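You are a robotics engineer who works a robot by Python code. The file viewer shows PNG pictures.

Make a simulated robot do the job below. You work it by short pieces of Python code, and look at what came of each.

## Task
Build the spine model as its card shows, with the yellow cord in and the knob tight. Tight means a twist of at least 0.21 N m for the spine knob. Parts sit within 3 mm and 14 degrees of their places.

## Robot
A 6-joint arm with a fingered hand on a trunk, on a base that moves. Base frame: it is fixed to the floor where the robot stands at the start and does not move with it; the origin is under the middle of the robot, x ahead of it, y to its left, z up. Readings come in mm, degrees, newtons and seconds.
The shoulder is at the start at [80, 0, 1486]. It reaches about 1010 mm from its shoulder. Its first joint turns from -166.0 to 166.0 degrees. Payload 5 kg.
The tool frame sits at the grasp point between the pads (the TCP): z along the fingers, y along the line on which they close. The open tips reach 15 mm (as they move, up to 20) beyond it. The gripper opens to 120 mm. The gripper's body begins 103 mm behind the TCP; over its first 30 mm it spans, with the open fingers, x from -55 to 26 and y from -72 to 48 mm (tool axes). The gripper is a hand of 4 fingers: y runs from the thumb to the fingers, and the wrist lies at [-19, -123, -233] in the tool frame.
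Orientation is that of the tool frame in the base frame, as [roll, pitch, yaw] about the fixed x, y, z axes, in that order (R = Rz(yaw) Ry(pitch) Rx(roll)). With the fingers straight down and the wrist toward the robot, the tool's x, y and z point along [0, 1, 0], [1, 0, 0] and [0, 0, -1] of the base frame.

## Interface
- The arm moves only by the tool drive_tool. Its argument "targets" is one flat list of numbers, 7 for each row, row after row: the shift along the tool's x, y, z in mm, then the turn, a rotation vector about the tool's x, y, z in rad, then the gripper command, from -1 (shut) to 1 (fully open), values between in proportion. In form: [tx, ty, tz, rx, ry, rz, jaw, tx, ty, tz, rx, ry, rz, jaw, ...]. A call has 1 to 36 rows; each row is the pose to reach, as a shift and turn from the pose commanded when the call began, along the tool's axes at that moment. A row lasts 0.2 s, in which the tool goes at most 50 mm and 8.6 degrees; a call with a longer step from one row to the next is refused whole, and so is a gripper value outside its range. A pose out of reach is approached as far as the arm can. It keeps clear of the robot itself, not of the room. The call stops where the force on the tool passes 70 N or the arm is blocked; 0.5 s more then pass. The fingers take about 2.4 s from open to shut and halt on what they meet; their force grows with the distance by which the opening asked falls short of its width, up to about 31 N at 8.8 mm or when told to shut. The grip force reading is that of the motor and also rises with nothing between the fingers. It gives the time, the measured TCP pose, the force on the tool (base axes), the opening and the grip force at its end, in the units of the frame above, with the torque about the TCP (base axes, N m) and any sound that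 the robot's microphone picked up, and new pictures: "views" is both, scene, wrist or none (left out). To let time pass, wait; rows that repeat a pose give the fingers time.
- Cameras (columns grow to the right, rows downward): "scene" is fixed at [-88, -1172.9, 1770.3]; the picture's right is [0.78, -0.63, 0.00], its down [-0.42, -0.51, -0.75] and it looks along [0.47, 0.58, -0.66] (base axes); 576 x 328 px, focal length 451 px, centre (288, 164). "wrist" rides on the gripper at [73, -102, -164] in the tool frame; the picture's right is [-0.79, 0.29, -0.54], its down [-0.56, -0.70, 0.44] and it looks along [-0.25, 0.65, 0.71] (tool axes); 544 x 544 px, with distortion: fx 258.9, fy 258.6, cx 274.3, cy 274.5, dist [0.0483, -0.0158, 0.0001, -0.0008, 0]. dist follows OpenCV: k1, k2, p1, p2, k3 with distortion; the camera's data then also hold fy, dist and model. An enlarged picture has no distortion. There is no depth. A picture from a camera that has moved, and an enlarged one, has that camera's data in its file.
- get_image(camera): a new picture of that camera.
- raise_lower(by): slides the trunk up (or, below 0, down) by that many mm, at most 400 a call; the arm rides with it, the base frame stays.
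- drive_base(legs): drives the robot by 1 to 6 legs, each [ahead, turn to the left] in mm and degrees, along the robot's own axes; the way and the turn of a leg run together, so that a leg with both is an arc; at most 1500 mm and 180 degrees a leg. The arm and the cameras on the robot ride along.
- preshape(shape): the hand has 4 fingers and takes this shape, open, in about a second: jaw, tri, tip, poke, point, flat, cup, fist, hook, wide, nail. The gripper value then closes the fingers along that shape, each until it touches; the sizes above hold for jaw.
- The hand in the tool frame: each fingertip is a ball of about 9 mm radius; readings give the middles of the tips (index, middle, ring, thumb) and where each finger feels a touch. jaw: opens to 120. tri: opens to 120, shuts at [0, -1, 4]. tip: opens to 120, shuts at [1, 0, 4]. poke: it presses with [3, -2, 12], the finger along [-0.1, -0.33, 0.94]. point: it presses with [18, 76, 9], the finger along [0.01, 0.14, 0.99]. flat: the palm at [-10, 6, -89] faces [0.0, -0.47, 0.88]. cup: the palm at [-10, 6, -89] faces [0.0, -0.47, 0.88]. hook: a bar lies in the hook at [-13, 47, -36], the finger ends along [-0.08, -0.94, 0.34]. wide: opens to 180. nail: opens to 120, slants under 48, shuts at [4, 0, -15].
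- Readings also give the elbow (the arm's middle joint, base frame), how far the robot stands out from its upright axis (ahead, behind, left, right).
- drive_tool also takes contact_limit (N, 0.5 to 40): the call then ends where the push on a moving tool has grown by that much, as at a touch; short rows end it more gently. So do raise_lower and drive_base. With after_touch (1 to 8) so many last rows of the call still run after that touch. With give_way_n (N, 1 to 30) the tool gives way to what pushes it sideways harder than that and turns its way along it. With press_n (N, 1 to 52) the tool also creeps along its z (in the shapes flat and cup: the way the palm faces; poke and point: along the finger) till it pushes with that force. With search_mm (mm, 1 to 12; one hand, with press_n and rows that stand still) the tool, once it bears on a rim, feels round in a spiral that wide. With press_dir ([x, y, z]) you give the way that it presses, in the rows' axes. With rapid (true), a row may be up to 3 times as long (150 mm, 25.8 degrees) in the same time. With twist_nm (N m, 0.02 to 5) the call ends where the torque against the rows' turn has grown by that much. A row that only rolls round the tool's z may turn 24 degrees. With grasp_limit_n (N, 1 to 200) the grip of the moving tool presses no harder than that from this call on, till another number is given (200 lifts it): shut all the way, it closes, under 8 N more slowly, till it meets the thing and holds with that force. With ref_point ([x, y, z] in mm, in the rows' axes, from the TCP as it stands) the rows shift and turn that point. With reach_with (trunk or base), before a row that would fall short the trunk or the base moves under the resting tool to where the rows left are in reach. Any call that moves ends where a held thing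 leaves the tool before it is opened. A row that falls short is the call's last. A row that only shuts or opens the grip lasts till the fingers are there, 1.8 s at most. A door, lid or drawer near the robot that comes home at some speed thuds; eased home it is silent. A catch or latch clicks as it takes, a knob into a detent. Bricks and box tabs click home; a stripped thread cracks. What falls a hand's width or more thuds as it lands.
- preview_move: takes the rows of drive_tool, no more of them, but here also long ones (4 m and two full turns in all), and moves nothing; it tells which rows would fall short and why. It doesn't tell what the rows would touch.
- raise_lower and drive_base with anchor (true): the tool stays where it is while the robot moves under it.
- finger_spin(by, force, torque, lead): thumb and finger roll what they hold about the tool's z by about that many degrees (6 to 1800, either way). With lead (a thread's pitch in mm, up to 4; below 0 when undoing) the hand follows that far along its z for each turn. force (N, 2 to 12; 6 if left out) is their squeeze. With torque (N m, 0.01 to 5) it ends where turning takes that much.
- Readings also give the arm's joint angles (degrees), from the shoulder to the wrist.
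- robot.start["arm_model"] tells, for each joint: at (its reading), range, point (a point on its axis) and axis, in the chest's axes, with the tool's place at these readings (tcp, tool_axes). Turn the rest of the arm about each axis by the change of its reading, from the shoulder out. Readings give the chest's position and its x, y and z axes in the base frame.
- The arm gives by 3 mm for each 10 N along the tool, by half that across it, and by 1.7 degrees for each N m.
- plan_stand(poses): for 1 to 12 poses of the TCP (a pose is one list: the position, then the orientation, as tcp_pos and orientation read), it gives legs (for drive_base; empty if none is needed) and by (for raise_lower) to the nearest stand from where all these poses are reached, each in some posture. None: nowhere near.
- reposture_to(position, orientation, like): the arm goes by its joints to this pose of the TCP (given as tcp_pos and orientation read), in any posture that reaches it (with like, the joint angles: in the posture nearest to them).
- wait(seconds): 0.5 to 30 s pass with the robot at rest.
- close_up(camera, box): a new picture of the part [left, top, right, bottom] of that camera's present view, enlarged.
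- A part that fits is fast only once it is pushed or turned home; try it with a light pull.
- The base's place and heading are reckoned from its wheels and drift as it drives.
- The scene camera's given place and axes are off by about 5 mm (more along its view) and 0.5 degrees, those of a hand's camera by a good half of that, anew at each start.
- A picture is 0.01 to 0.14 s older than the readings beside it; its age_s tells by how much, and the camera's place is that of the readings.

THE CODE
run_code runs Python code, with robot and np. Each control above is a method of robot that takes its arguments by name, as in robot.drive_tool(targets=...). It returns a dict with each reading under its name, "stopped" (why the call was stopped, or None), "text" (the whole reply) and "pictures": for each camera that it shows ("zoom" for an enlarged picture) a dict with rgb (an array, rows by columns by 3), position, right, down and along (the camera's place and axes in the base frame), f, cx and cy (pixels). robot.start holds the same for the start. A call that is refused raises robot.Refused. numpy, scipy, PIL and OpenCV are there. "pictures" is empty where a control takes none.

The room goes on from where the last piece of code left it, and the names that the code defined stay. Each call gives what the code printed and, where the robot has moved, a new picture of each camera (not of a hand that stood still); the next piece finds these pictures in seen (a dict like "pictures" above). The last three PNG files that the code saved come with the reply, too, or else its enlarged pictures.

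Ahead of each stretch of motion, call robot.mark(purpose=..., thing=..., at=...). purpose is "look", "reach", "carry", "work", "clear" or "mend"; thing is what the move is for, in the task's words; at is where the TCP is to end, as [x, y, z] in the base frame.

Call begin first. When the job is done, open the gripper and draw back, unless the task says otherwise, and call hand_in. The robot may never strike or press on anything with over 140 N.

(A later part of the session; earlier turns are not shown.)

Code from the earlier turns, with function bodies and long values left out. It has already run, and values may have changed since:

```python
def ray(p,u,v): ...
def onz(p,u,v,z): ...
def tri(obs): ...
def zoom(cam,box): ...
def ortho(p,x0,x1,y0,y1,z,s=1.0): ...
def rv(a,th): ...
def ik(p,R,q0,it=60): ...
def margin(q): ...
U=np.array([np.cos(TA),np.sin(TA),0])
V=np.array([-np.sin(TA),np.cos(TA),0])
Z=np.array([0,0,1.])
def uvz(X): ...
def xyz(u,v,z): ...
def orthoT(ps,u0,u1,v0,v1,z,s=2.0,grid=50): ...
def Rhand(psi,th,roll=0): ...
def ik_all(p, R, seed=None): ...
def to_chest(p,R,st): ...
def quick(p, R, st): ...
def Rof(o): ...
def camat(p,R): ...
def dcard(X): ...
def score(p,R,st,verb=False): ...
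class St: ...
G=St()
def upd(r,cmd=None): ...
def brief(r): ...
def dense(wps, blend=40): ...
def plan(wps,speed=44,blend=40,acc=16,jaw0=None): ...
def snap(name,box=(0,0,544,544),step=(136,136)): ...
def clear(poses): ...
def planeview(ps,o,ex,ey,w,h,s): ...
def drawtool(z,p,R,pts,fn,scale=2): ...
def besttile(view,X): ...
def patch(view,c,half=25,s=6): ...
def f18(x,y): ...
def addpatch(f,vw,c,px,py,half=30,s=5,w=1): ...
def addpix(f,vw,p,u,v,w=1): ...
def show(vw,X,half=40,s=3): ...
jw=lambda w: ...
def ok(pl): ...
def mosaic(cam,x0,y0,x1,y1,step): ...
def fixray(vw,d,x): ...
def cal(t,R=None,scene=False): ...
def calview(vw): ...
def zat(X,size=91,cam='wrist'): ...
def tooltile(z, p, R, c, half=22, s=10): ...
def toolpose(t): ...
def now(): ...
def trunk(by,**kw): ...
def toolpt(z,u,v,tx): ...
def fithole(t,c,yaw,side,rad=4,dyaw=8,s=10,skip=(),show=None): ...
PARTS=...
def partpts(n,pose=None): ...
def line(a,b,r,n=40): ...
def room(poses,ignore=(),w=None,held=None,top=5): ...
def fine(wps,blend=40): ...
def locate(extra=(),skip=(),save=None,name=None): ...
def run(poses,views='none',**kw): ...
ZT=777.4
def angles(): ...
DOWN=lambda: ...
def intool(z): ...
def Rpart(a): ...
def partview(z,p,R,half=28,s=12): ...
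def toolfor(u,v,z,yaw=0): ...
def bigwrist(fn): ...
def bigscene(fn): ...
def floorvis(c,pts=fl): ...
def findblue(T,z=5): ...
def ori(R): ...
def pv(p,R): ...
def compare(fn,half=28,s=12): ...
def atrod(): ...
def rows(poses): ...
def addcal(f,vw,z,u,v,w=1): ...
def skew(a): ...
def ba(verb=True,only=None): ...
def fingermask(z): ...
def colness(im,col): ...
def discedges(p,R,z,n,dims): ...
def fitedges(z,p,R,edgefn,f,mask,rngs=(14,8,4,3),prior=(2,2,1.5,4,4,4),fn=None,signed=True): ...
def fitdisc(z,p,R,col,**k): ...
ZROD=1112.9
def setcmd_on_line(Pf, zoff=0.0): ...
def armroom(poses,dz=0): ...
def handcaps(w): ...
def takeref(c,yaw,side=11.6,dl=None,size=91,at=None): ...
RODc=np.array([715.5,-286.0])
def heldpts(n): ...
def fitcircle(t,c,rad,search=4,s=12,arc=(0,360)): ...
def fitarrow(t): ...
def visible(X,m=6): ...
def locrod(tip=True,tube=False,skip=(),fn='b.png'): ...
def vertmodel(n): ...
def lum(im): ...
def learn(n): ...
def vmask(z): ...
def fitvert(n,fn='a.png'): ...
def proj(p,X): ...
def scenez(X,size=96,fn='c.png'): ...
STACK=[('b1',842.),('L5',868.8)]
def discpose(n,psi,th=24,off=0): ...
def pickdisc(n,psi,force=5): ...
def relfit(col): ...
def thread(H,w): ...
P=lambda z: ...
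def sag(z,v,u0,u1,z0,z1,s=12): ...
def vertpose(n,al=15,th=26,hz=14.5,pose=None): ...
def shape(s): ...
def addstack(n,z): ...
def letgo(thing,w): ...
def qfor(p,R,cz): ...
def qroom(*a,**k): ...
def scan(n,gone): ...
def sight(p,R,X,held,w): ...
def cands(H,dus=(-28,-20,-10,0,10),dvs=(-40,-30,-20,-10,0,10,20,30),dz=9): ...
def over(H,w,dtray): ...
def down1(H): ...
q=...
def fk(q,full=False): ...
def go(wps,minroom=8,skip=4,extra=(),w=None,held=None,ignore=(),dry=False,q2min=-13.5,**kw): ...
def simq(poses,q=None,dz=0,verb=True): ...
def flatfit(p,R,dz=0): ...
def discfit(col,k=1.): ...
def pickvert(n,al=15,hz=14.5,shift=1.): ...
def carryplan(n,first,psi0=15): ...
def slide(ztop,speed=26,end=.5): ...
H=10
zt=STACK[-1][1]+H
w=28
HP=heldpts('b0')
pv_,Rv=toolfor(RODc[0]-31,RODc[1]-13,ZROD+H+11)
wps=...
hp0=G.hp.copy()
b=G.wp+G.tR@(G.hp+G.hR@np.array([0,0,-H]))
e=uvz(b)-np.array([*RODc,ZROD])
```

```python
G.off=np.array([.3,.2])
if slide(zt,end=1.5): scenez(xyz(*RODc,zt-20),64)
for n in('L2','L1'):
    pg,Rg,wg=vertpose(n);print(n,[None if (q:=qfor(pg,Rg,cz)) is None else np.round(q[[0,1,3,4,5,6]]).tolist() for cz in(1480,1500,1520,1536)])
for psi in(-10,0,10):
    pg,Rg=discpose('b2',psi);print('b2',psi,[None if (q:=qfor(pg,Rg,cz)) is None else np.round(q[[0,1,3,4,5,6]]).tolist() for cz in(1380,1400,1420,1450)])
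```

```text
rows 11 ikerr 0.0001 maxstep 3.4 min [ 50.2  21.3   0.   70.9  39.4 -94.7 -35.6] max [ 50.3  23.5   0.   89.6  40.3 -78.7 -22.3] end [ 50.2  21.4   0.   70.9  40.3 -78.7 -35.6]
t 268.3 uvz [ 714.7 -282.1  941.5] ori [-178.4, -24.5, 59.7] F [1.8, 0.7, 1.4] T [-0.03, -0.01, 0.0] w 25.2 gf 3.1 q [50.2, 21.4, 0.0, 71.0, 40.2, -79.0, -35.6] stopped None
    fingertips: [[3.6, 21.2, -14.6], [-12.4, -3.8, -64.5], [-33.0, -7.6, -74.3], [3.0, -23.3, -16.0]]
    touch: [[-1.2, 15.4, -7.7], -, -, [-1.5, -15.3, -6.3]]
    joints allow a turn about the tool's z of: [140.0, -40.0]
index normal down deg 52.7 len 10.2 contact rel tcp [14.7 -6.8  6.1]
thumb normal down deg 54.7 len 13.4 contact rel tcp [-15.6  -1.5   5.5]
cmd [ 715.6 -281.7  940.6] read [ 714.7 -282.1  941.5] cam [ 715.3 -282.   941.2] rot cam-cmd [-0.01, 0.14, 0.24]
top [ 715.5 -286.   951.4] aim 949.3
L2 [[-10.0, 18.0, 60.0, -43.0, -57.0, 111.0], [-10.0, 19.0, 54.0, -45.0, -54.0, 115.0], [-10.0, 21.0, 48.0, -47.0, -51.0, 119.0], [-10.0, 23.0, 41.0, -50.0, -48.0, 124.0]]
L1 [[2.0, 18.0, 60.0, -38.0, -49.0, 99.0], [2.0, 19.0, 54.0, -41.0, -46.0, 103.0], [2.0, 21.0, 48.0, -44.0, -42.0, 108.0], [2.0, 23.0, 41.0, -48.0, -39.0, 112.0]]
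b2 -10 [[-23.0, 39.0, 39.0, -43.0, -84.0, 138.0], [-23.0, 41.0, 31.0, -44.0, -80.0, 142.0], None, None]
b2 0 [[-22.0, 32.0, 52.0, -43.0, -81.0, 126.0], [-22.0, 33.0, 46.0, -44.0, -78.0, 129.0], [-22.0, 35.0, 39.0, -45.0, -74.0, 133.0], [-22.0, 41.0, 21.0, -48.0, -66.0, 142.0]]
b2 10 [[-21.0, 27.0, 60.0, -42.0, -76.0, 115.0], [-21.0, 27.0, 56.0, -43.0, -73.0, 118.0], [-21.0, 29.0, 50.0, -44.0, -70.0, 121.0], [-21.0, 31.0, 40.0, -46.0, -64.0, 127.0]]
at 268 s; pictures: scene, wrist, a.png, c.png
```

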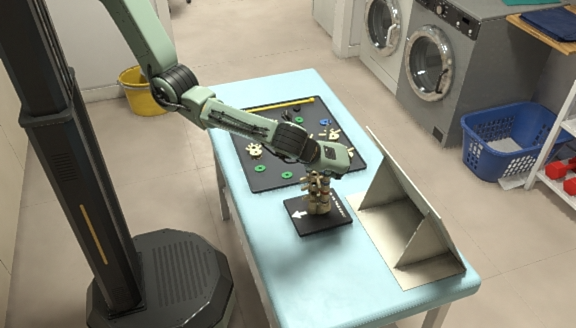

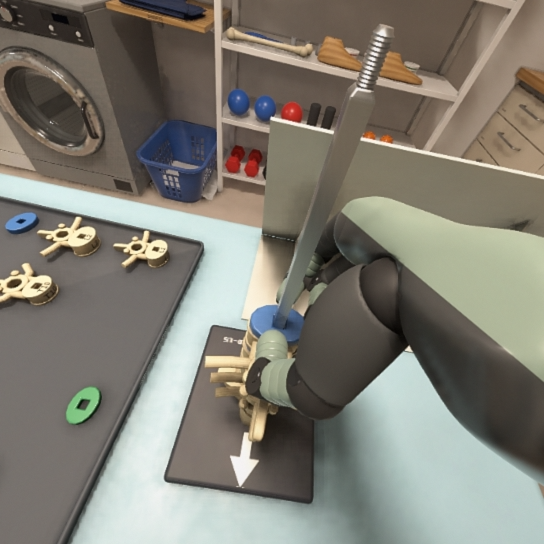

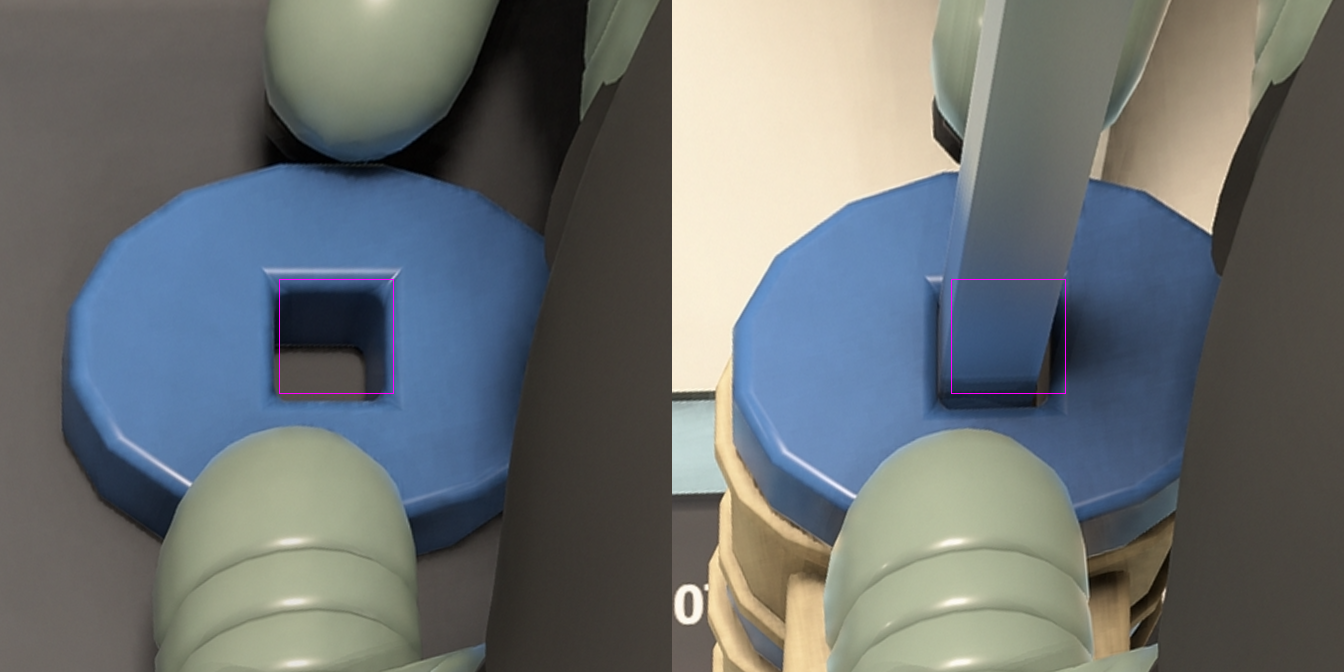

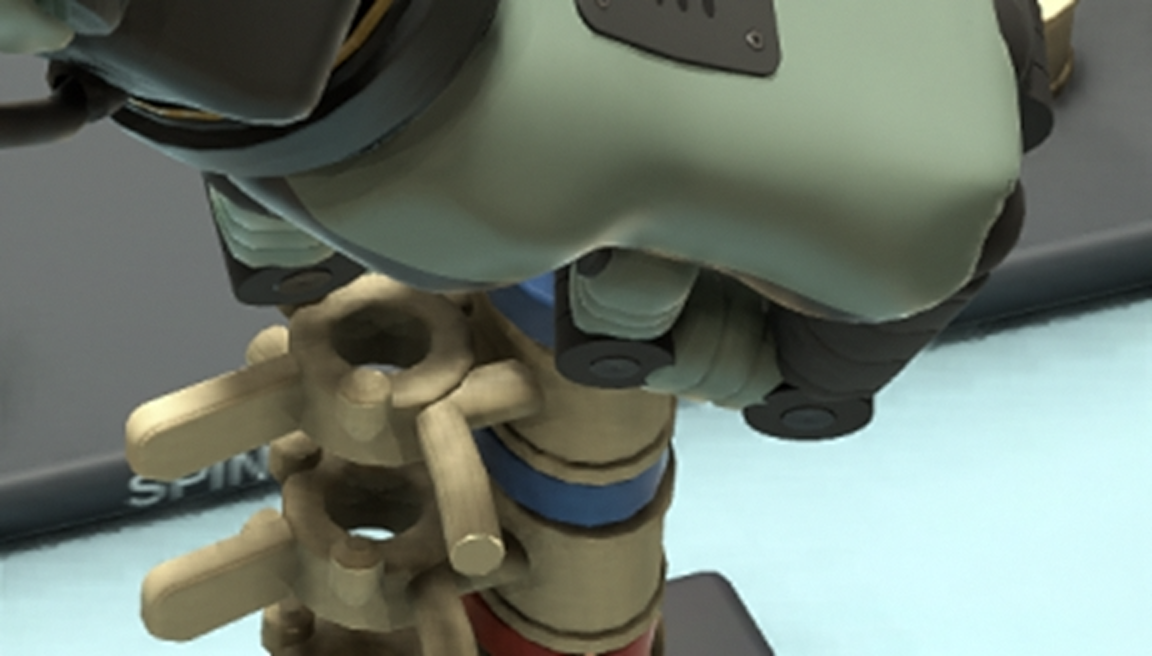

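```python
robot.mark(purpose='clear',thing='blue disc',at=list(G.cmd[0]-V*50+Z*30))
pa,Ra=G.cmd;run([(pa-Z*.7,Ra,jw(42))]*2,grasp_limit_n=200);addstack('b0',zt)
pg,Rg,wg=vertpose('L2')
wps=[(pa-V*14+Z*14,Ra,jw(42),10),(pa-V*48+Z*30-U*14,Rhand(76,24),jw(42),22),(xyz(632,-330,985),Rhand(60,24),jw(50),40),(xyz(655,-195,965),Rhand(35,25),jw(80),50),(xyz(790,-50,880),Rhand(20,26),1,70),(pg+Z*52-U*8-V*8,Rg,1,20),(pg+Z*36,Rg,1)]
robot.mark(purpose='reach',thing='vertebra L2',at=list(pg))
if go(wps,minroom=4,skip=2): shape('tip');locate(extra=('L2',),save='a.png');scenez(xyz(*RODc,925),64)
```

```text
t 269.9 uvz [ 714.8 -283.2  940.3] ori [-178.4, -24.5, 59.7] F [-0.7, -0.2, 0.7] T [0.02, 0.02, -0.01] w 41.4 gf 0.1 q [50.3, 21.4, 0.0, 70.8, 40.1, -78.9, -35.8] stopped None
    fingertips: [[2.6, 30.2, -15.0], [-11.9, -4.2, -55.4], [-33.2, -7.4, -66.3], [2.6, -30.7, -15.6]]
    joints allow a turn about the tool's z of: [140.0, -40.0]
rows 18 ikerr 0.0001 maxstep 15.8 min [-10.4  -9.3   0.   54.  -44.8 -80.7 -35.5] max [ 58.7  23.1   0.  110.5  40.3 -53.7 115. ] end [-10.4  19.5   0.   54.  -44.8 -54.1 115. ]
arm room [('rod', (107, 0)), ('T11', (169, 17)), ('T10', (187, 17))]
room [('stack', (14.1, 'index', 0)), ('rod', (17.8, 'index', 0)), ('L1', (23.9, 'index', 51)), ('L2', (36.0, 'thumb', 51)), ('b2', (40.8, 'thumb', 51))]
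t 274.0 uvz [867.6  29.6 830.6] ori [179.6, -25.8, -5.3] F [1.0, -0.1, 0.9] T [0.03, -0.03, -0.01] w 113.9 gf 0.0 q [-10.8, 18.9, 0.0, 54.6, -45.2, -54.6, 115.3] stopped None
    fingertips: [[0.1, 67.9, 2.6], [-11.9, -4.2, -55.4], [-33.2, -7.4, -66.3], [0.5, -70.2, 1.6]]
    joints allow a turn about the tool's z of: [60.0, -50.0]
cmd [871.4  29.1 831.5] read [867.4  29.4 830.8] cam [867.9  28.4 830.8] rot cam-cmd [-0.38, 0.23, -0.05]
delta [ 0.4 -0.9  0.2] world tool [868.3  27.5 831. ] minus cmd [-3.  -1.6 -0.5] [('L2', 0.06, np.float64(-90.0)), ('b2', 0.04, np.float64(80.5))]
at 279 s; pictures: scene, wrist, a.png, c.png
```

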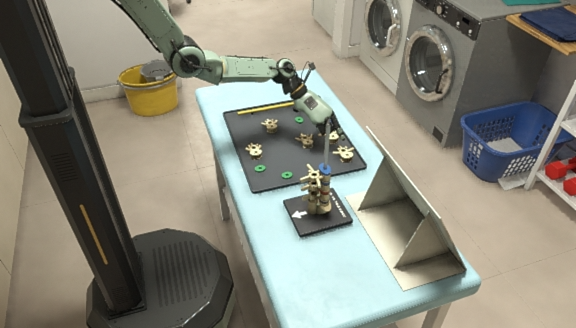

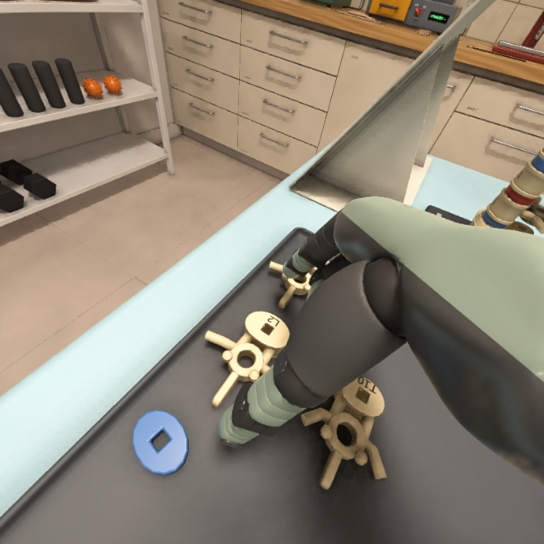

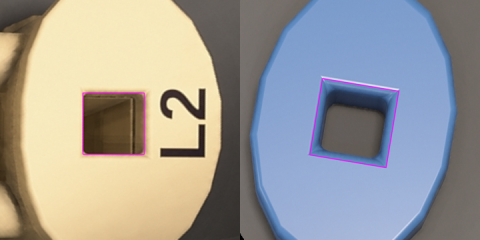

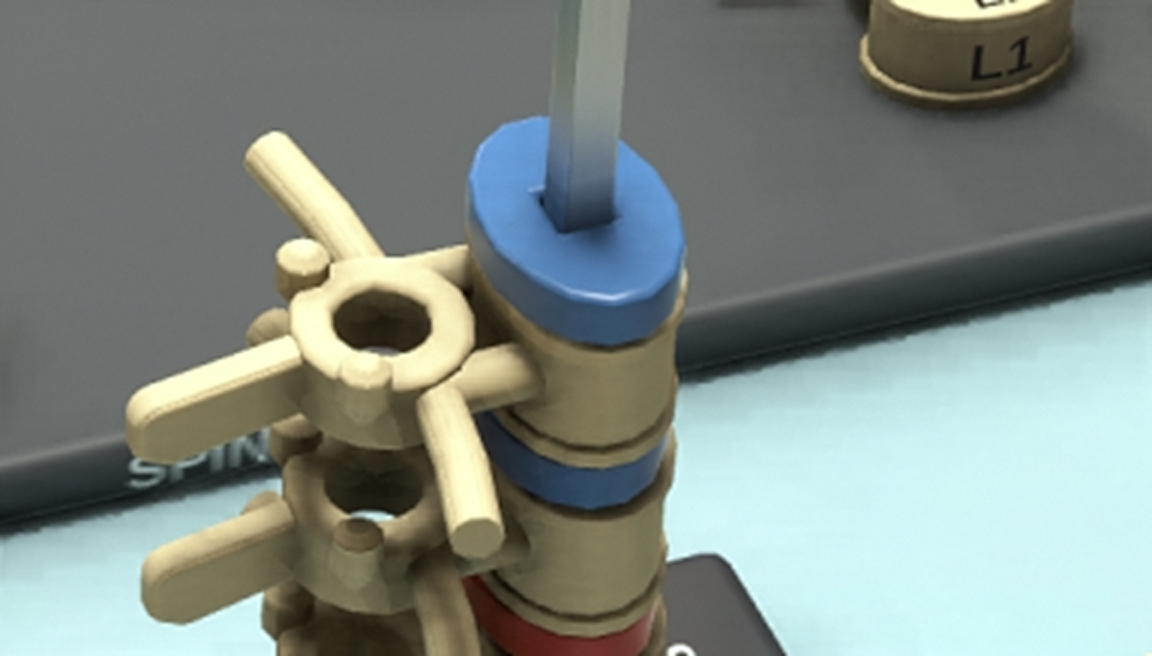

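```python
def liftvert(n,du=0):
    global H,w,zt,HP
    H=PARTS[n][2]-ZT;w=G.r['width']+1.5;zt=STACK[-1][1]+H;robot.mark(purpose='carry',thing='vertebra '+n,at=list(toolfor(*RODc,zt)[0]))
    pa,Ra=G.cmd;run([(pa+Z*h+U*k*du,Ra,-1) for h,k in((6,0),(18,0),(32,2),(42,5))]);angles();compare('b.png');G.hp,G.hR=fitvert(n,'c.png');HP=heldpts(n)
if pickvert('L2',hz=14.8):
    if 50<G.r['width']<58: liftvert('L2',-1)
```

```text
room 2.8
room [('L2', (2.9, 'thumb', 0)), ('L1', (3.6, 'index', 0)), ('T10', (21.9, 'ring', 0))]
t 282.9 uvz [873.3  29.3 793.9] ori [179.7, -25.8, -5.1] F [0.3, -0.5, 0.0] T [0.02, 0.03, -0.04] w 70.2 gf 0.1 q [-10.6, 24.3, 0.0, 39.0, -51.3, -47.6, 124.9] stopped None
    fingertips: [[0.9, 43.7, 4.6], [-12.2, -3.9, -54.6], [-32.9, -7.9, -64.3], [-0.5, -46.0, 4.0]]
    touch: [[-5.9, 51.2, 5.2], -, -, -]
    joints allow a turn about the tool's z of: [30.0, -120.0]
t 284.6 uvz [873.1  29.3 794.2] ori [179.7, -25.8, -5.1] F [-0.1, 0.9, -0.2] T [-0.02, -0.01, -0.03] w 54.9 gf 9.4 q [-10.6, 24.3, 0.0, 39.1, -51.2, -47.7, 124.8] stopped None
    mean force: [-0.22, 0.0, 0.29]
    fingertips: [[0.3, 36.3, 4.5], [-10.6, -4.8, -66.1], [-33.3, -6.8, -73.6], [-0.2, -39.2, 3.5]]
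    touch: [[0.9, 28.9, 4.5], -, -, [0.0, -31.7, 0.8]]
    joints allow a turn about the tool's z of: [30.0, -120.0]
index normal down deg -1.7 len 7.4 contact rel tcp [ 10.2 -27.2  -3.5]
thumb normal down deg -18.7 len 8.0 contact rel tcp [-7.9 30.7 -0.9]
cmd [871.6  28.2 795.3] read [873.1  29.3 794.2] cam [874.2  27.5 794.5] rot cam-cmd [-0.38, 0.08, -0.13]
delta [-0.1 -0.7  0. ] world tool [874.   26.8 794.5] minus cmd [ 2.4 -1.3 -0.8] [('T10', 0.12, np.float64(-91.1)), ('b2', 0.11, np.float64(80.4))]
ref [876.8  13.4 801.2] -92.1
in tool [ 2.1 13.7 -6.3]
t 285.9 uvz [868.6  29.7 835.2] ori [179.7, -25.8, -5.1] F [0.3, 0.0, -1.0] T [0.0, 0.0, -0.01] w 54.9 gf 9.0 q [-10.7, 18.8, 0.0, 55.9, -44.5, -55.3, 114.2] stopped None
    fingertips: [[0.3, 36.3, 4.5], [-11.0, -3.7, -69.4], [-32.7, -4.4, -77.6], [-0.2, -39.2, 3.5]]
    touch: [[1.7, 29.5, 5.1], -, -, [-0.1, -32.0, 1.6]]
    joints allow a turn about the tool's z of: [60.0, -50.0]
index normal down deg -0.3 len 7.0 contact rel tcp [ 11.3 -27.5  -3.7]
thumb normal down deg -13.9 len 7.4 contact rel tcp [-7.7 31.1 -1.6]
cmd [869.   26.8 836.5] read [868.6  29.7 835.2] cam [868.9  29.4 836.1] rot cam-cmd [-0.28, 0.23, -0.07]
  fit shift [0.08, 0.12, -0.14] turn [-0.2, 0.2, -0.0] n 74 med px 0.14
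at 286 s; pictures: scene, wrist, a.png, b.png, c.png
```

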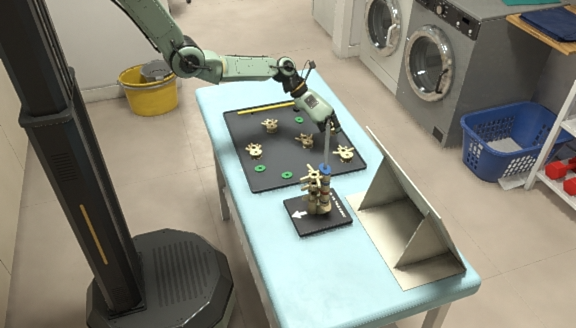

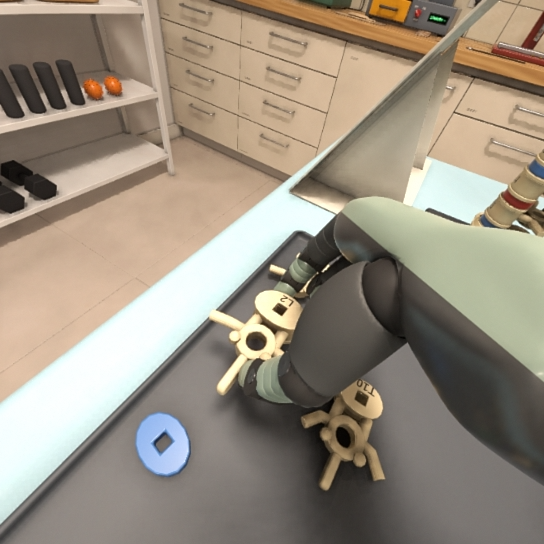

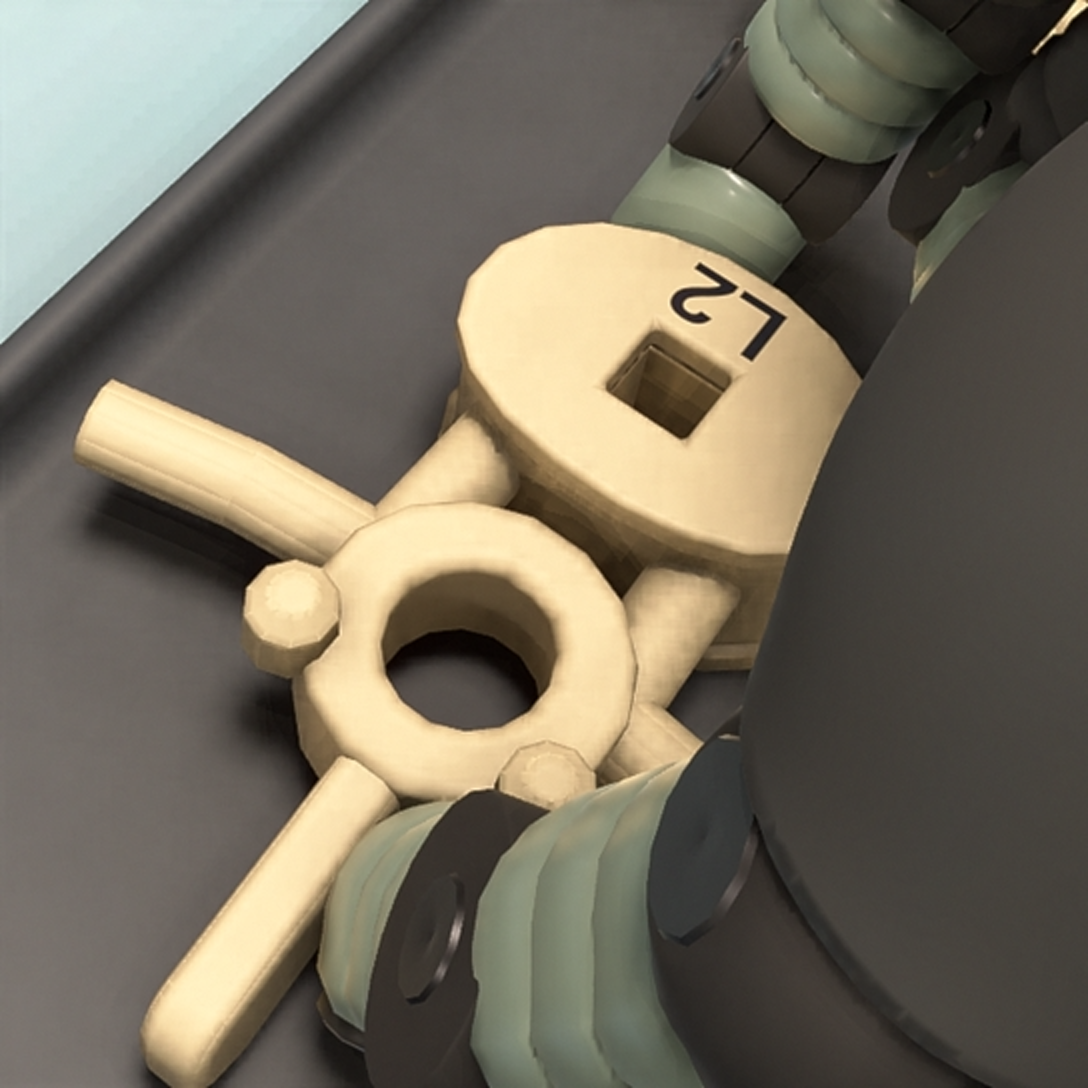

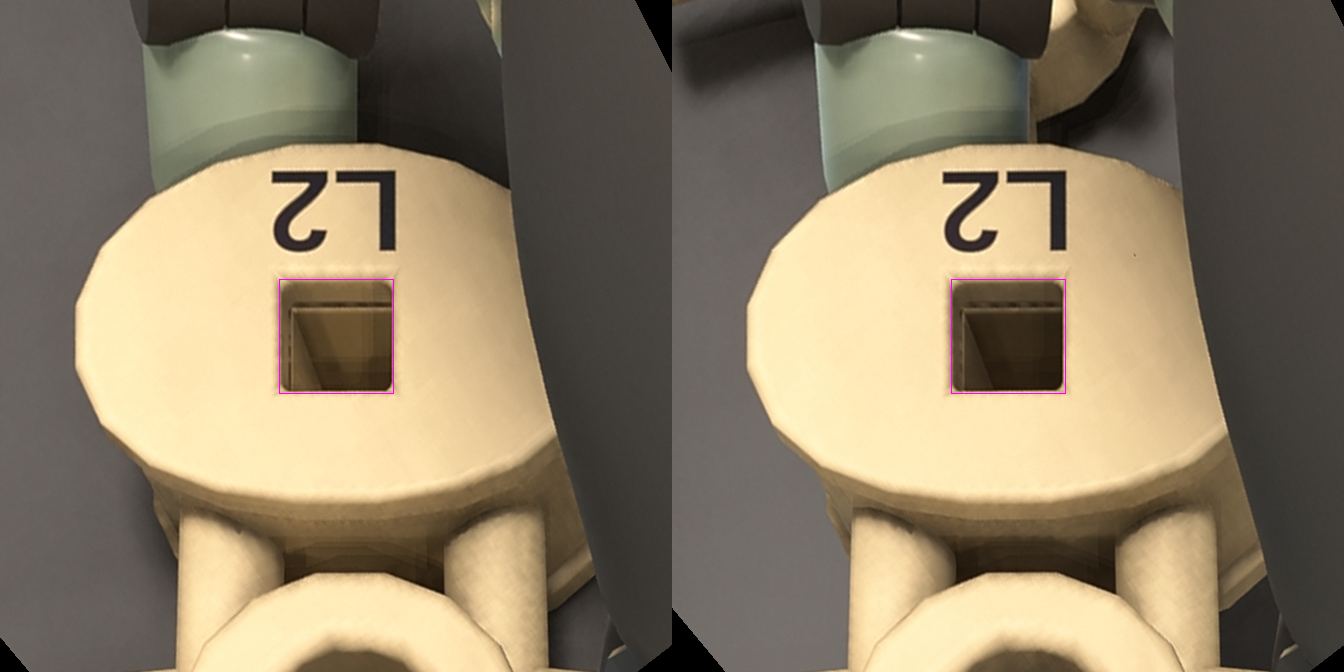

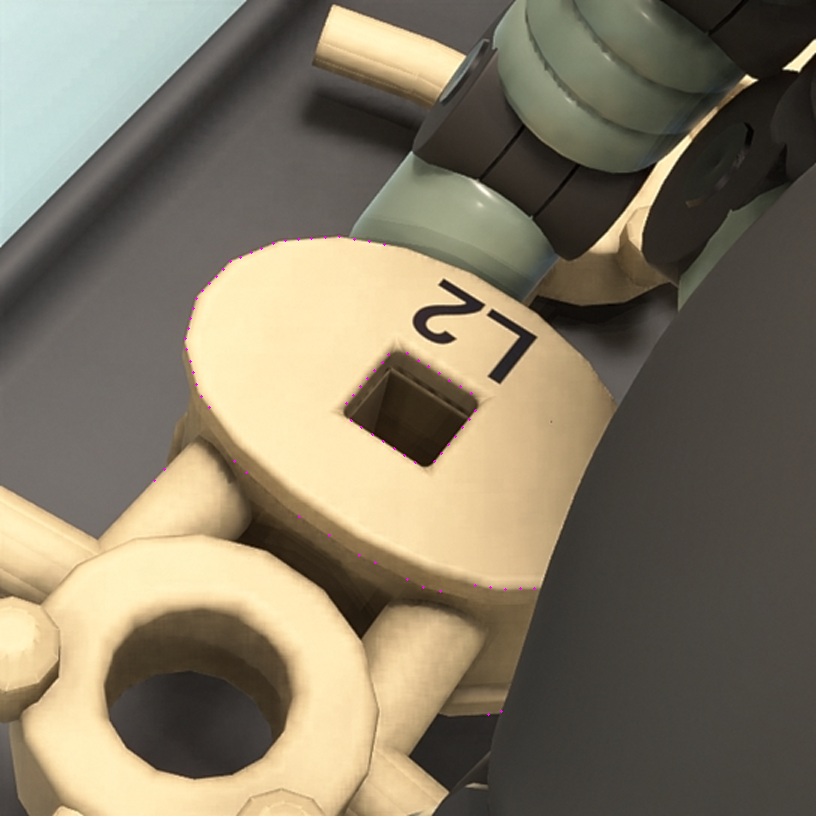

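```python
wps=carryplan('L2',[(xyz(830,10,900),Rhand(25,26),-1,50),(xyz(745,-90,1030),Rhand(58,26),-1,60)])
if go(wps,held=HP,w=w,minroom=7):
    atrod();G.hp,G.hR=fitvert('L2');locrod(skip=('L1',),fn='c.png');dT=G.dl.copy()
    c_,y,im=fithole(zat(xyz(*PARTS['L1'][:3])),PARTS['L1'][:3],-90,9.2,rad=7,dyaw=14);print('L1',c_+uvz(G.dl),y)
```

```text
rows 17 ikerr 0.0001 maxstep 17.1 min [  -9.6   -0.8    0.    60.9  -42.3 -112.4  -43.1] max [ 54.9  40.4   0.  114.6  48.7 -55.5 109.8] end [  53.3   40.4    0.    70.6   48.2 -111.9  -43.1]
arm room [('rod', (174, 8)), ('T11', (183, 0)), ('T10', (200, 0))]
room [('rod', (10.5, 'held', 46)), ('T10', (58.4, 'held', 0)), ('L1', (58.6, 'held', 0)), ('rim', (76.5, 'held', 0)), ('b2', (76.6, 'held', 0))]
t 289.7 uvz [ 700.2 -316.8 1141.8] ori [179.5, -25.7, 86.7] F [-0.4, 0.8, -0.3] T [0.01, 0.02, 0.02] w 53.8 gf 9.0 q [52.9, 39.6, 0.0, 72.5, 48.2, -112.3, -42.1] stopped None
    fingertips: [[0.3, 36.3, 4.5], [-11.0, -3.7, -69.4], [-32.7, -4.4, -77.6], [-0.2, -39.2, 3.5]]
    touch: [[2.0, 30.2, 5.7], -, -, [-0.4, -31.8, 2.3]]
    joints allow a turn about the tool's z of: [70.0, -10.0]
index normal down deg 3.5 len 6.4 contact rel tcp [27.7 12.8 -4. ]
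thumb normal down deg -8.1 len 7.5 contact rel tcp [-30.6  -8.6  -2.5]
cmd [ 701.1 -320.3 1139.1] read [ 700.2 -316.8 1141.8] cam [ 702.2 -316.4 1140.8] rot cam-cmd [-0.19, 0.12, -0.07]
pred tip px [384.6 566.6]
  fit shift [0.21, 0.49, -0.61] turn [-0.2, 0.6, 0.5] n 74 med px 0.19
cmd [ 701.1 -320.3 1139.1] read [ 700.2 -316.8 1141.8] cam [ 702.2 -316.4 1140.8] rot cam-cmd [-0.19, 0.12, -0.07]
delta [-1.4 -1.1  0.2] world tool [ 700.8 -317.5 1141.1] minus cmd [-0.4  2.8  2. ] [('T12', 0.36, np.float64(-90.6)), ('T11', 0.22, np.float64(-92.1)), ('T10', 0.16, np.float64(-90.8)), ('b2', 0.07, np.float64(80.1)), ('g0', 0.29, np.float64(89.4)), ('g1', 0.49, np.float64(90.0)), ('g2', 0.46, np.float64(8.5))]
ROD delta [-1.4 -1.5  0.9] world tool [ 700.8 -317.9 1141.7] minus cmd [-0.3  2.4  2.6] [('T12', 0.31), ('T11', 0.08), ('T10', 0.22), ('b2', 0.43), ('g0', 0.29), ('g1', 0.36), ('g2', 0.75), ('arrow', 0.77), ('tip', 0.06)]
L1 [883.  -94.  801.4] -89.89235213769592
at 290 s; pictures: scene, wrist, b.png, a.png, c.png
```

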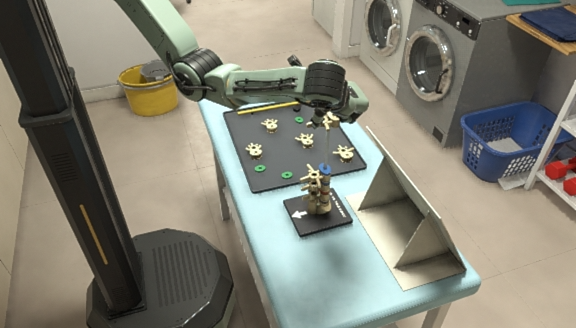

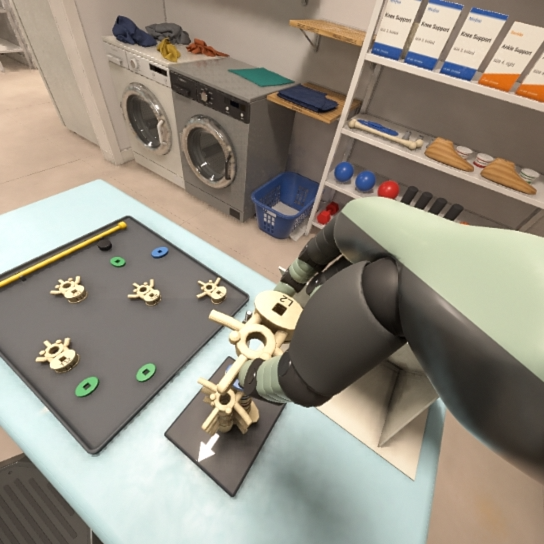

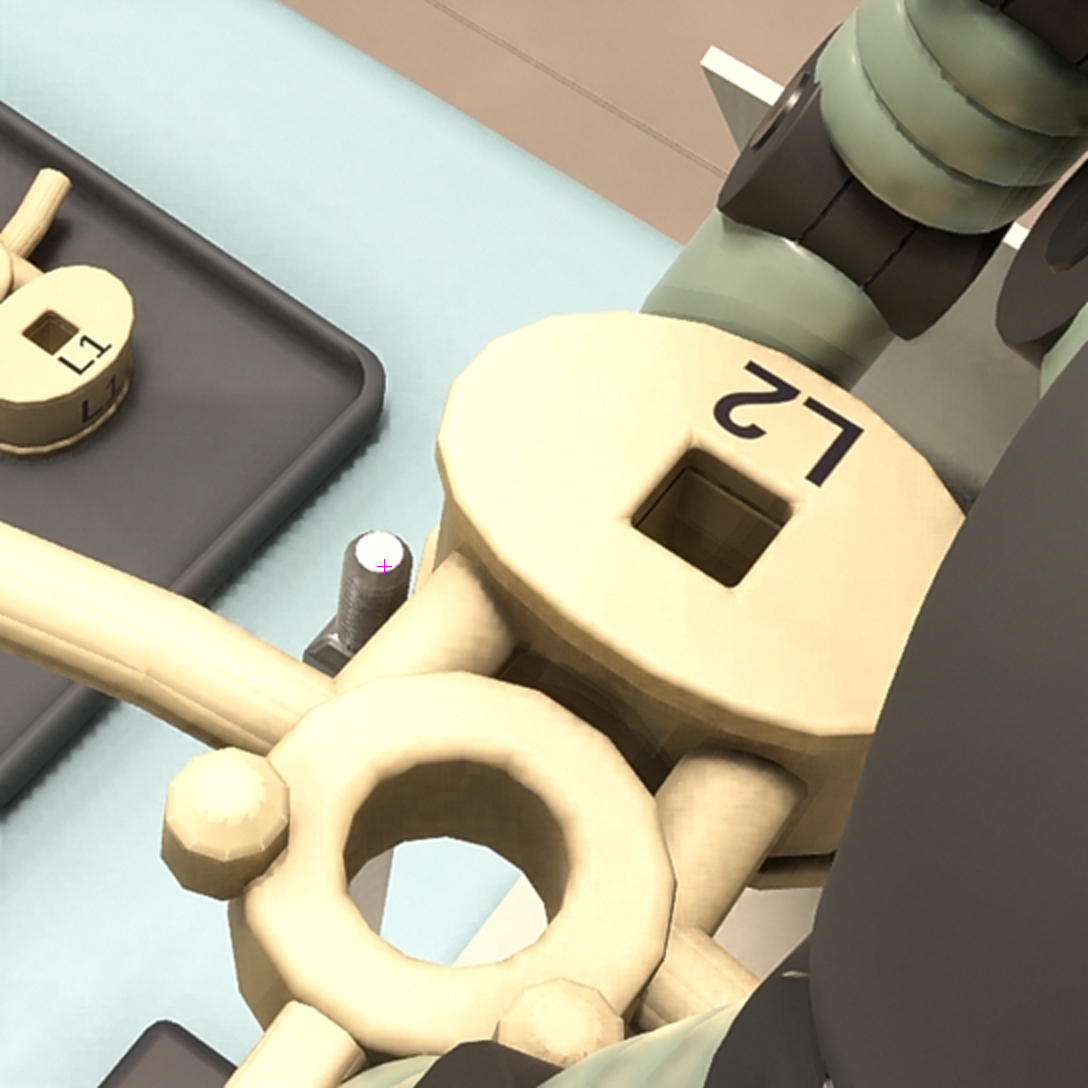

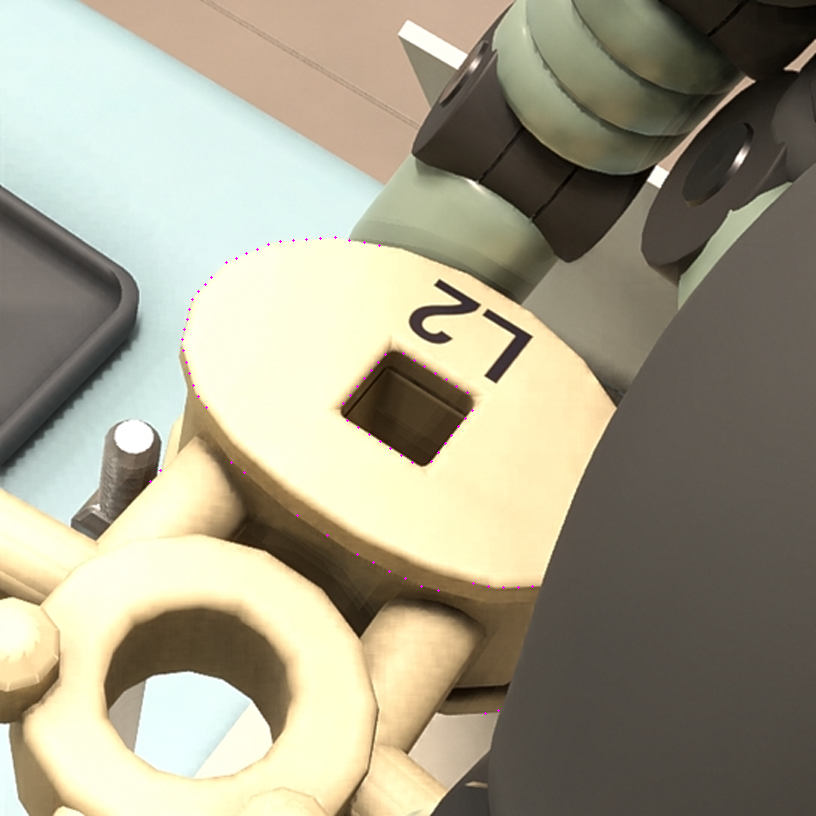

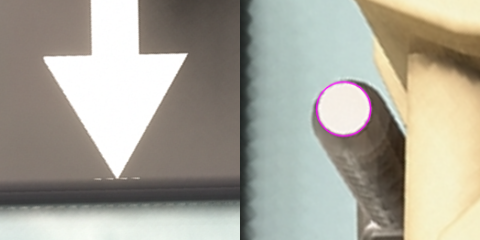

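```python
PARTS['L1']=(883.2,-93.3,800.5,-90)
def threadvert(n,dtray,off=(-.3,.5)):
    G.off=np.array(off);e=over(H,w,xyz(*dtray)-xyz(0,0,0))
    if e is False or np.hypot(*e[:2])>2.4: print('off by',e);return False
    G.off=G.off+np.array([0,.3])-.6*e[:2]
    if not down1(H): return False
    p,R=fitvert(n,'b.png');locrod(tip=True,fn='c.png');print('ideal',uvz(toolfor(*RODc,1088)[0]),'force uv',uvz(np.array(G.r['contact_force'])));return True
threadvert('L2',(0,-.4,.6))
```

```text
tilt of hand 25.8
room [('rod', (9.4, 'index', 0))]
t 290.8 uvz [ 702.7 -288.7 1131.2] ori [179.2, -26.0, 86.8] F [-0.5, 0.3, -1.0] T [0.0, 0.02, 0.04] w 53.8 gf 9.4 q [51.3, 35.9, 0.0, 77.8, 48.7, -112.0, -39.6] stopped None
    fingertips: [[0.3, 36.3, 4.5], [-11.0, -3.7, -69.4], [-32.7, -4.4, -77.6], [-0.2, -39.2, 3.5]]
    touch: [[0.9, 30.1, 5.7], -, -, [0.4, -32.3, 1.0]]
    joints allow a turn about the tool's z of: [70.0, -10.0]
cmd [ 701.7 -289.1 1134. ] read [ 702.7 -288.7 1131.2] cam [ 701.6 -287.8 1132.5] rot cam-cmd [0.03, 0.25, 0.21]
delta [ 0.9 -1.2 -0.9] world tool [ 702.5 -288.9 1131.7] minus cmd [ 0.7  0.1 -2.3] [('L1', 0.34, np.float64(-90.0)), ('T12', 0.11, np.float64(-90.2)), ('T11', 0.14, np.float64(-91.0)), ('T10', 0.21, np.float64(-90.6)), ('b2', 0.76, np.float64(80.7)), ('g0', 0.6, np.float64(89.6)), ('g1', 0.2, np.float64(89.5)), ('g2', 0.37, np.float64(8.4))]
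hole bottom minus tip [0.3 0.3 1.7] part rot [0.  0.3 0.2]
t 293.3 uvz [ 702.3 -288.4 1079.3] ori [179.2, -26.0, 86.9] F [-0.5, 0.1, -0.3] T [0.01, -0.01, -0.07] w 53.7 gf 8.7 q [51.4, 34.0, 0.0, 72.0, 46.8, -106.9, -45.7] stopped None
    fingertips: [[-0.2, 34.7, 4.8], [-11.0, -3.7, -69.4], [-32.7, -4.4, -77.6], [1.0, -38.8, 3.3]]
    touch: [[1.4, 29.0, 4.7], -, -, [0.9, -32.4, 1.0]]
    joints allow a turn about the tool's z of: [100.0, -40.0]
index normal down deg -7.0 len 5.9 contact rel tcp [26.8 11.6 -3.2]
thumb normal down deg -18.0 len 6.8 contact rel tcp [-31.4  -8.2  -0.9]
cmd [ 701.5 -288.9 1081.8] read [ 702.3 -288.4 1079.3] cam [ 702.1 -288.9 1079.3] rot cam-cmd [0.16, 0.24, 0.29]
  fit shift [0.05, 0.53, -0.36] turn [-0.2, 1.5, 0.2] n 70 med px 0.22
cmd [ 701.5 -288.9 1081.8] read [ 702.3 -288.4 1079.3] cam [ 702.1 -288.9 1079.3] rot cam-cmd [0.16, 0.24, 0.29]
delta [ 0.1 -0.7 -0.8] world tool [ 702.2 -289.6 1078.4] minus cmd [ 0.7 -0.7 -3.4] [('L1', 0.17, np.float64(-90.0)), ('T12', 0.41, np.float64(-90.7)), ('T11', 0.29, np.float64(-91.0)), ('T10', 0.15, np.float64(-90.6)), ('b2', 0.74, np.float64(81.9)), ('g0', 0.21, np.float64(89.2)), ('g1', 0.35, np.float64(89.3)), ('g2', 0.33, np.float64(9.1))]
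ROD delta [ 0.3 -0.3 -0.9] world tool [ 702.4 -289.2 1078.4] minus cmd [ 0.8 -0.3 -3.4] [('L1', 0.26), ('T12', 0.11), ('T11', 0.21), ('T10', 0.16), ('b2', 0.8), ('g0', 0.54), ('g1', 0.68), ('g2', 0.53), ('arrow', 0.43), ('tip', 0.08)]
ideal [ 702.  -289.6 1081.8] force uv [-0.5 -0.1 -0.3]
at 293 s; pictures: scene, wrist, a.png, b.png, c.png
```

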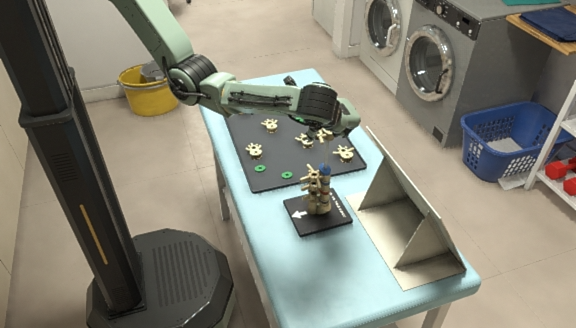

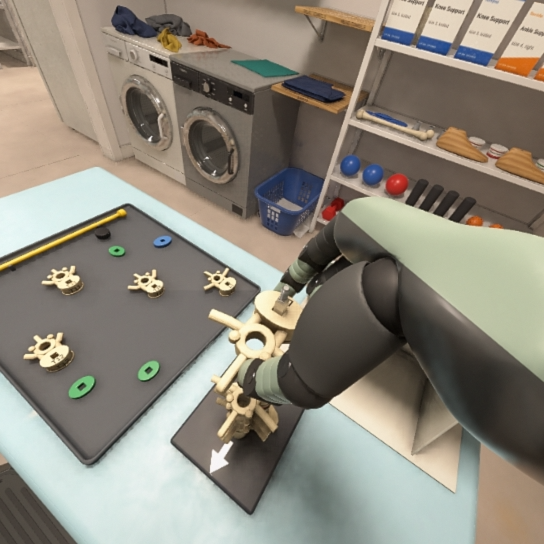

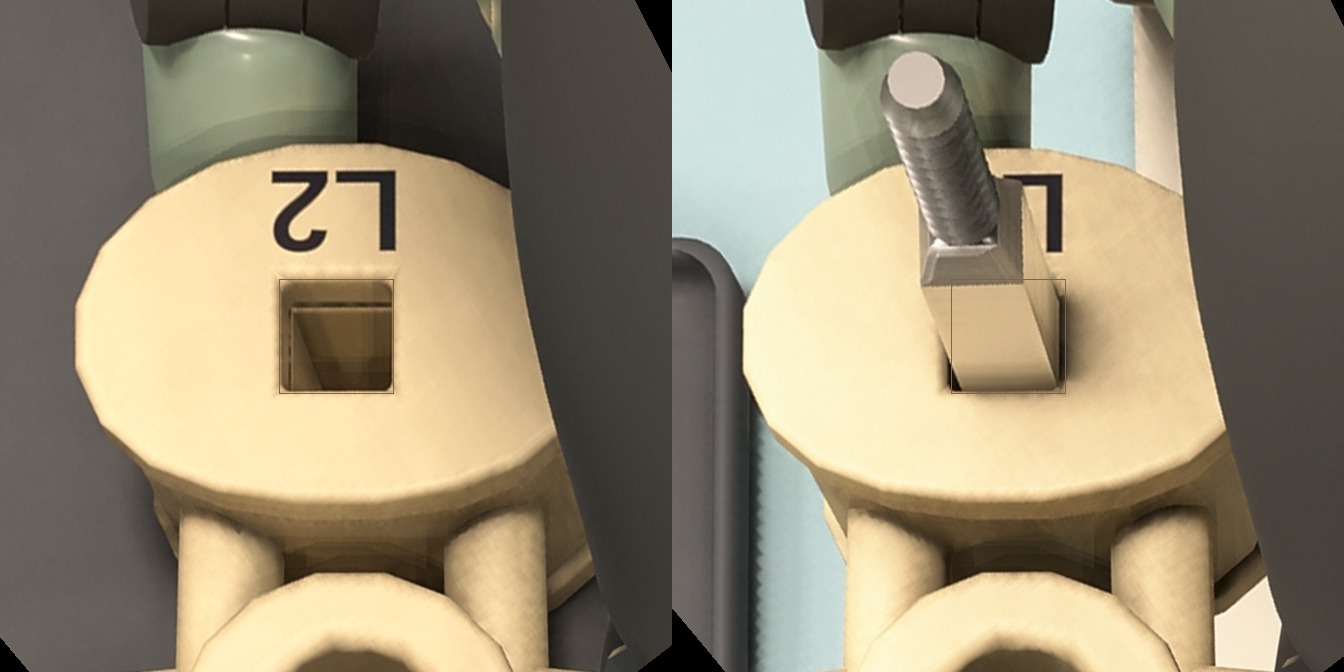

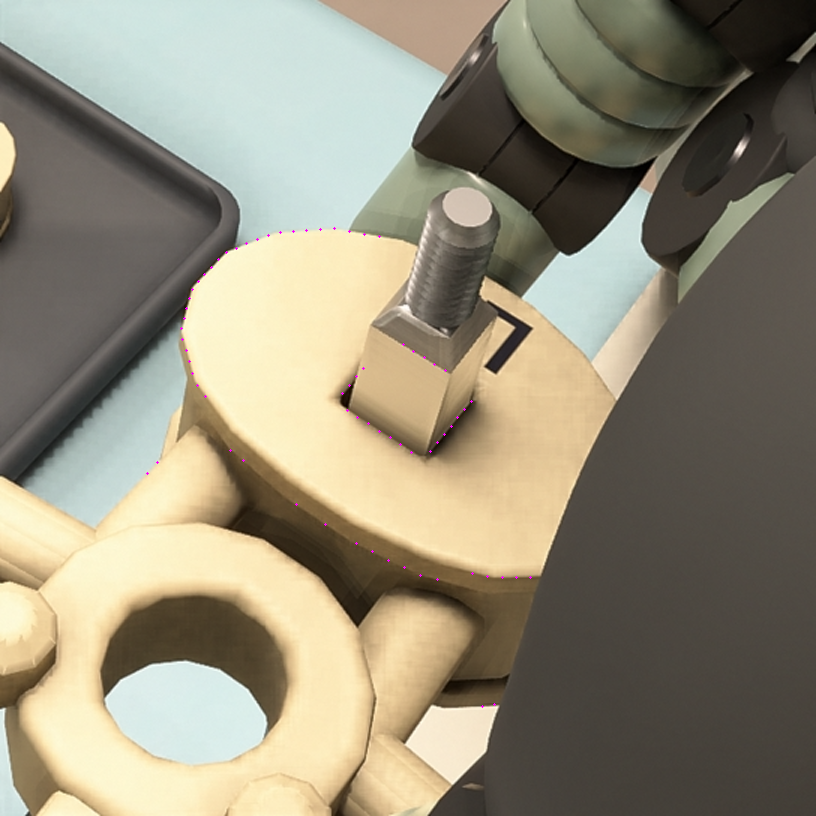

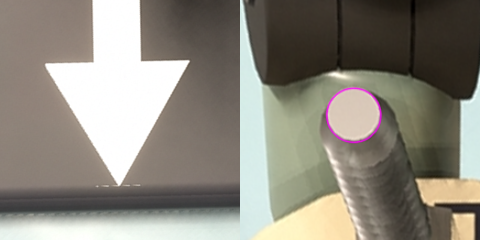

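```python
G.cmd=(G.wp.copy(),G.cmd[1]);top=(G.wp+G.tR@G.hp)[2];print(top,zt)
trunk(float(-(top-zt-5)));locate();top=(G.wp+G.tR@G.hp)[2];print('top',uvz(G.wp+G.tR@G.hp))
G.cmd=(G.wp.copy(),G.cmd[1]);G.off=np.array([0,0.])
run([P(z) for z in np.linspace(top,zt+.2,4)[1:]]);angles();compare('a.png');scenez(xyz(*RODc,zt-25),64)
```

```text
1084.5183809903872 973.0893807402213
t 295.1 uvz [ 702.2 -288.   973.6] ori [179.1, -25.9, 86.8] F [0.6, -0.3, -1.7] T [0.03, 0.0, -0.02] w 53.7 gf 8.9 q [51.4, 33.9, 0.0, 71.8, 46.7, -106.7, -45.9] stopped None
    fingertips: [[-0.2, 34.7, 4.8], [-11.0, -3.7, -69.4], [-32.7, -4.4, -77.6], [0.0, -39.3, 3.6]]
    touch: [[0.8, 29.7, 5.2], -, -, [1.5, -31.5, 0.9]]
chest [ 164.5   29.6 1433.4]
cmd [ 702.4 -289.2  974.3] read [ 702.2 -288.   973.6] cam [ 701.6 -286.5  974.1] rot cam-cmd [0.17, 0.16, 0.21]
delta [ 0.1 -1.6 -1.4] world tool [ 701.6 -288.1  972.7] minus cmd [-0.7  1.1 -1.6] [('L1', 5.54, np.float64(-90.0)), ('T12', 1.0, np.float64(-92.0)), ('T11', 4.43, np.float64(-90.5)), ('T10', 0.27, np.float64(-91.3)), ('b2', 0.69, np.float64(81.4)), ('g0', 0.96, np.float64(89.4)), ('g1', 1.05, np.float64(89.5)), ('g2', 0.97, np.float64(7.1))]
top [ 715.1 -284.5  978.8]
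t 295.9 uvz [ 702.  -289.1  969. ] ori [179.1, -26.0, 86.9] F [-0.5, 0.4, 3.6] T [0.01, -0.11, 0.03] w 54.0 gf 9.2 q [51.5, 33.9, 0.0, 70.9, 46.7, -106.1, -46.6] stopped None
    fingertips: [[-0.2, 34.7, 4.8], [-11.0, -3.7, -69.4], [-32.7, -4.4, -77.6], [0.0, -39.3, 3.6]]
    touch: [[0.9, 29.2, 5.1], -, -, [0.9, -32.6, 1.4]]
    joints allow a turn about the tool's z of: [100.0, -40.0]
index normal down deg -1.4 len 5.6 contact rel tcp [27.1 11.4 -3.8]
thumb normal down deg -20.3 len 7.1 contact rel tcp [-31.6  -8.1  -1.3]
cmd [ 702.  -289.6  967.1] read [ 702.  -289.1  969. ] cam [ 701.2 -290.1  968.7] rot cam-cmd [0.12, 0.12, 0.23]
at 296 s; pictures: scene, wrist, a.png, c.png
```

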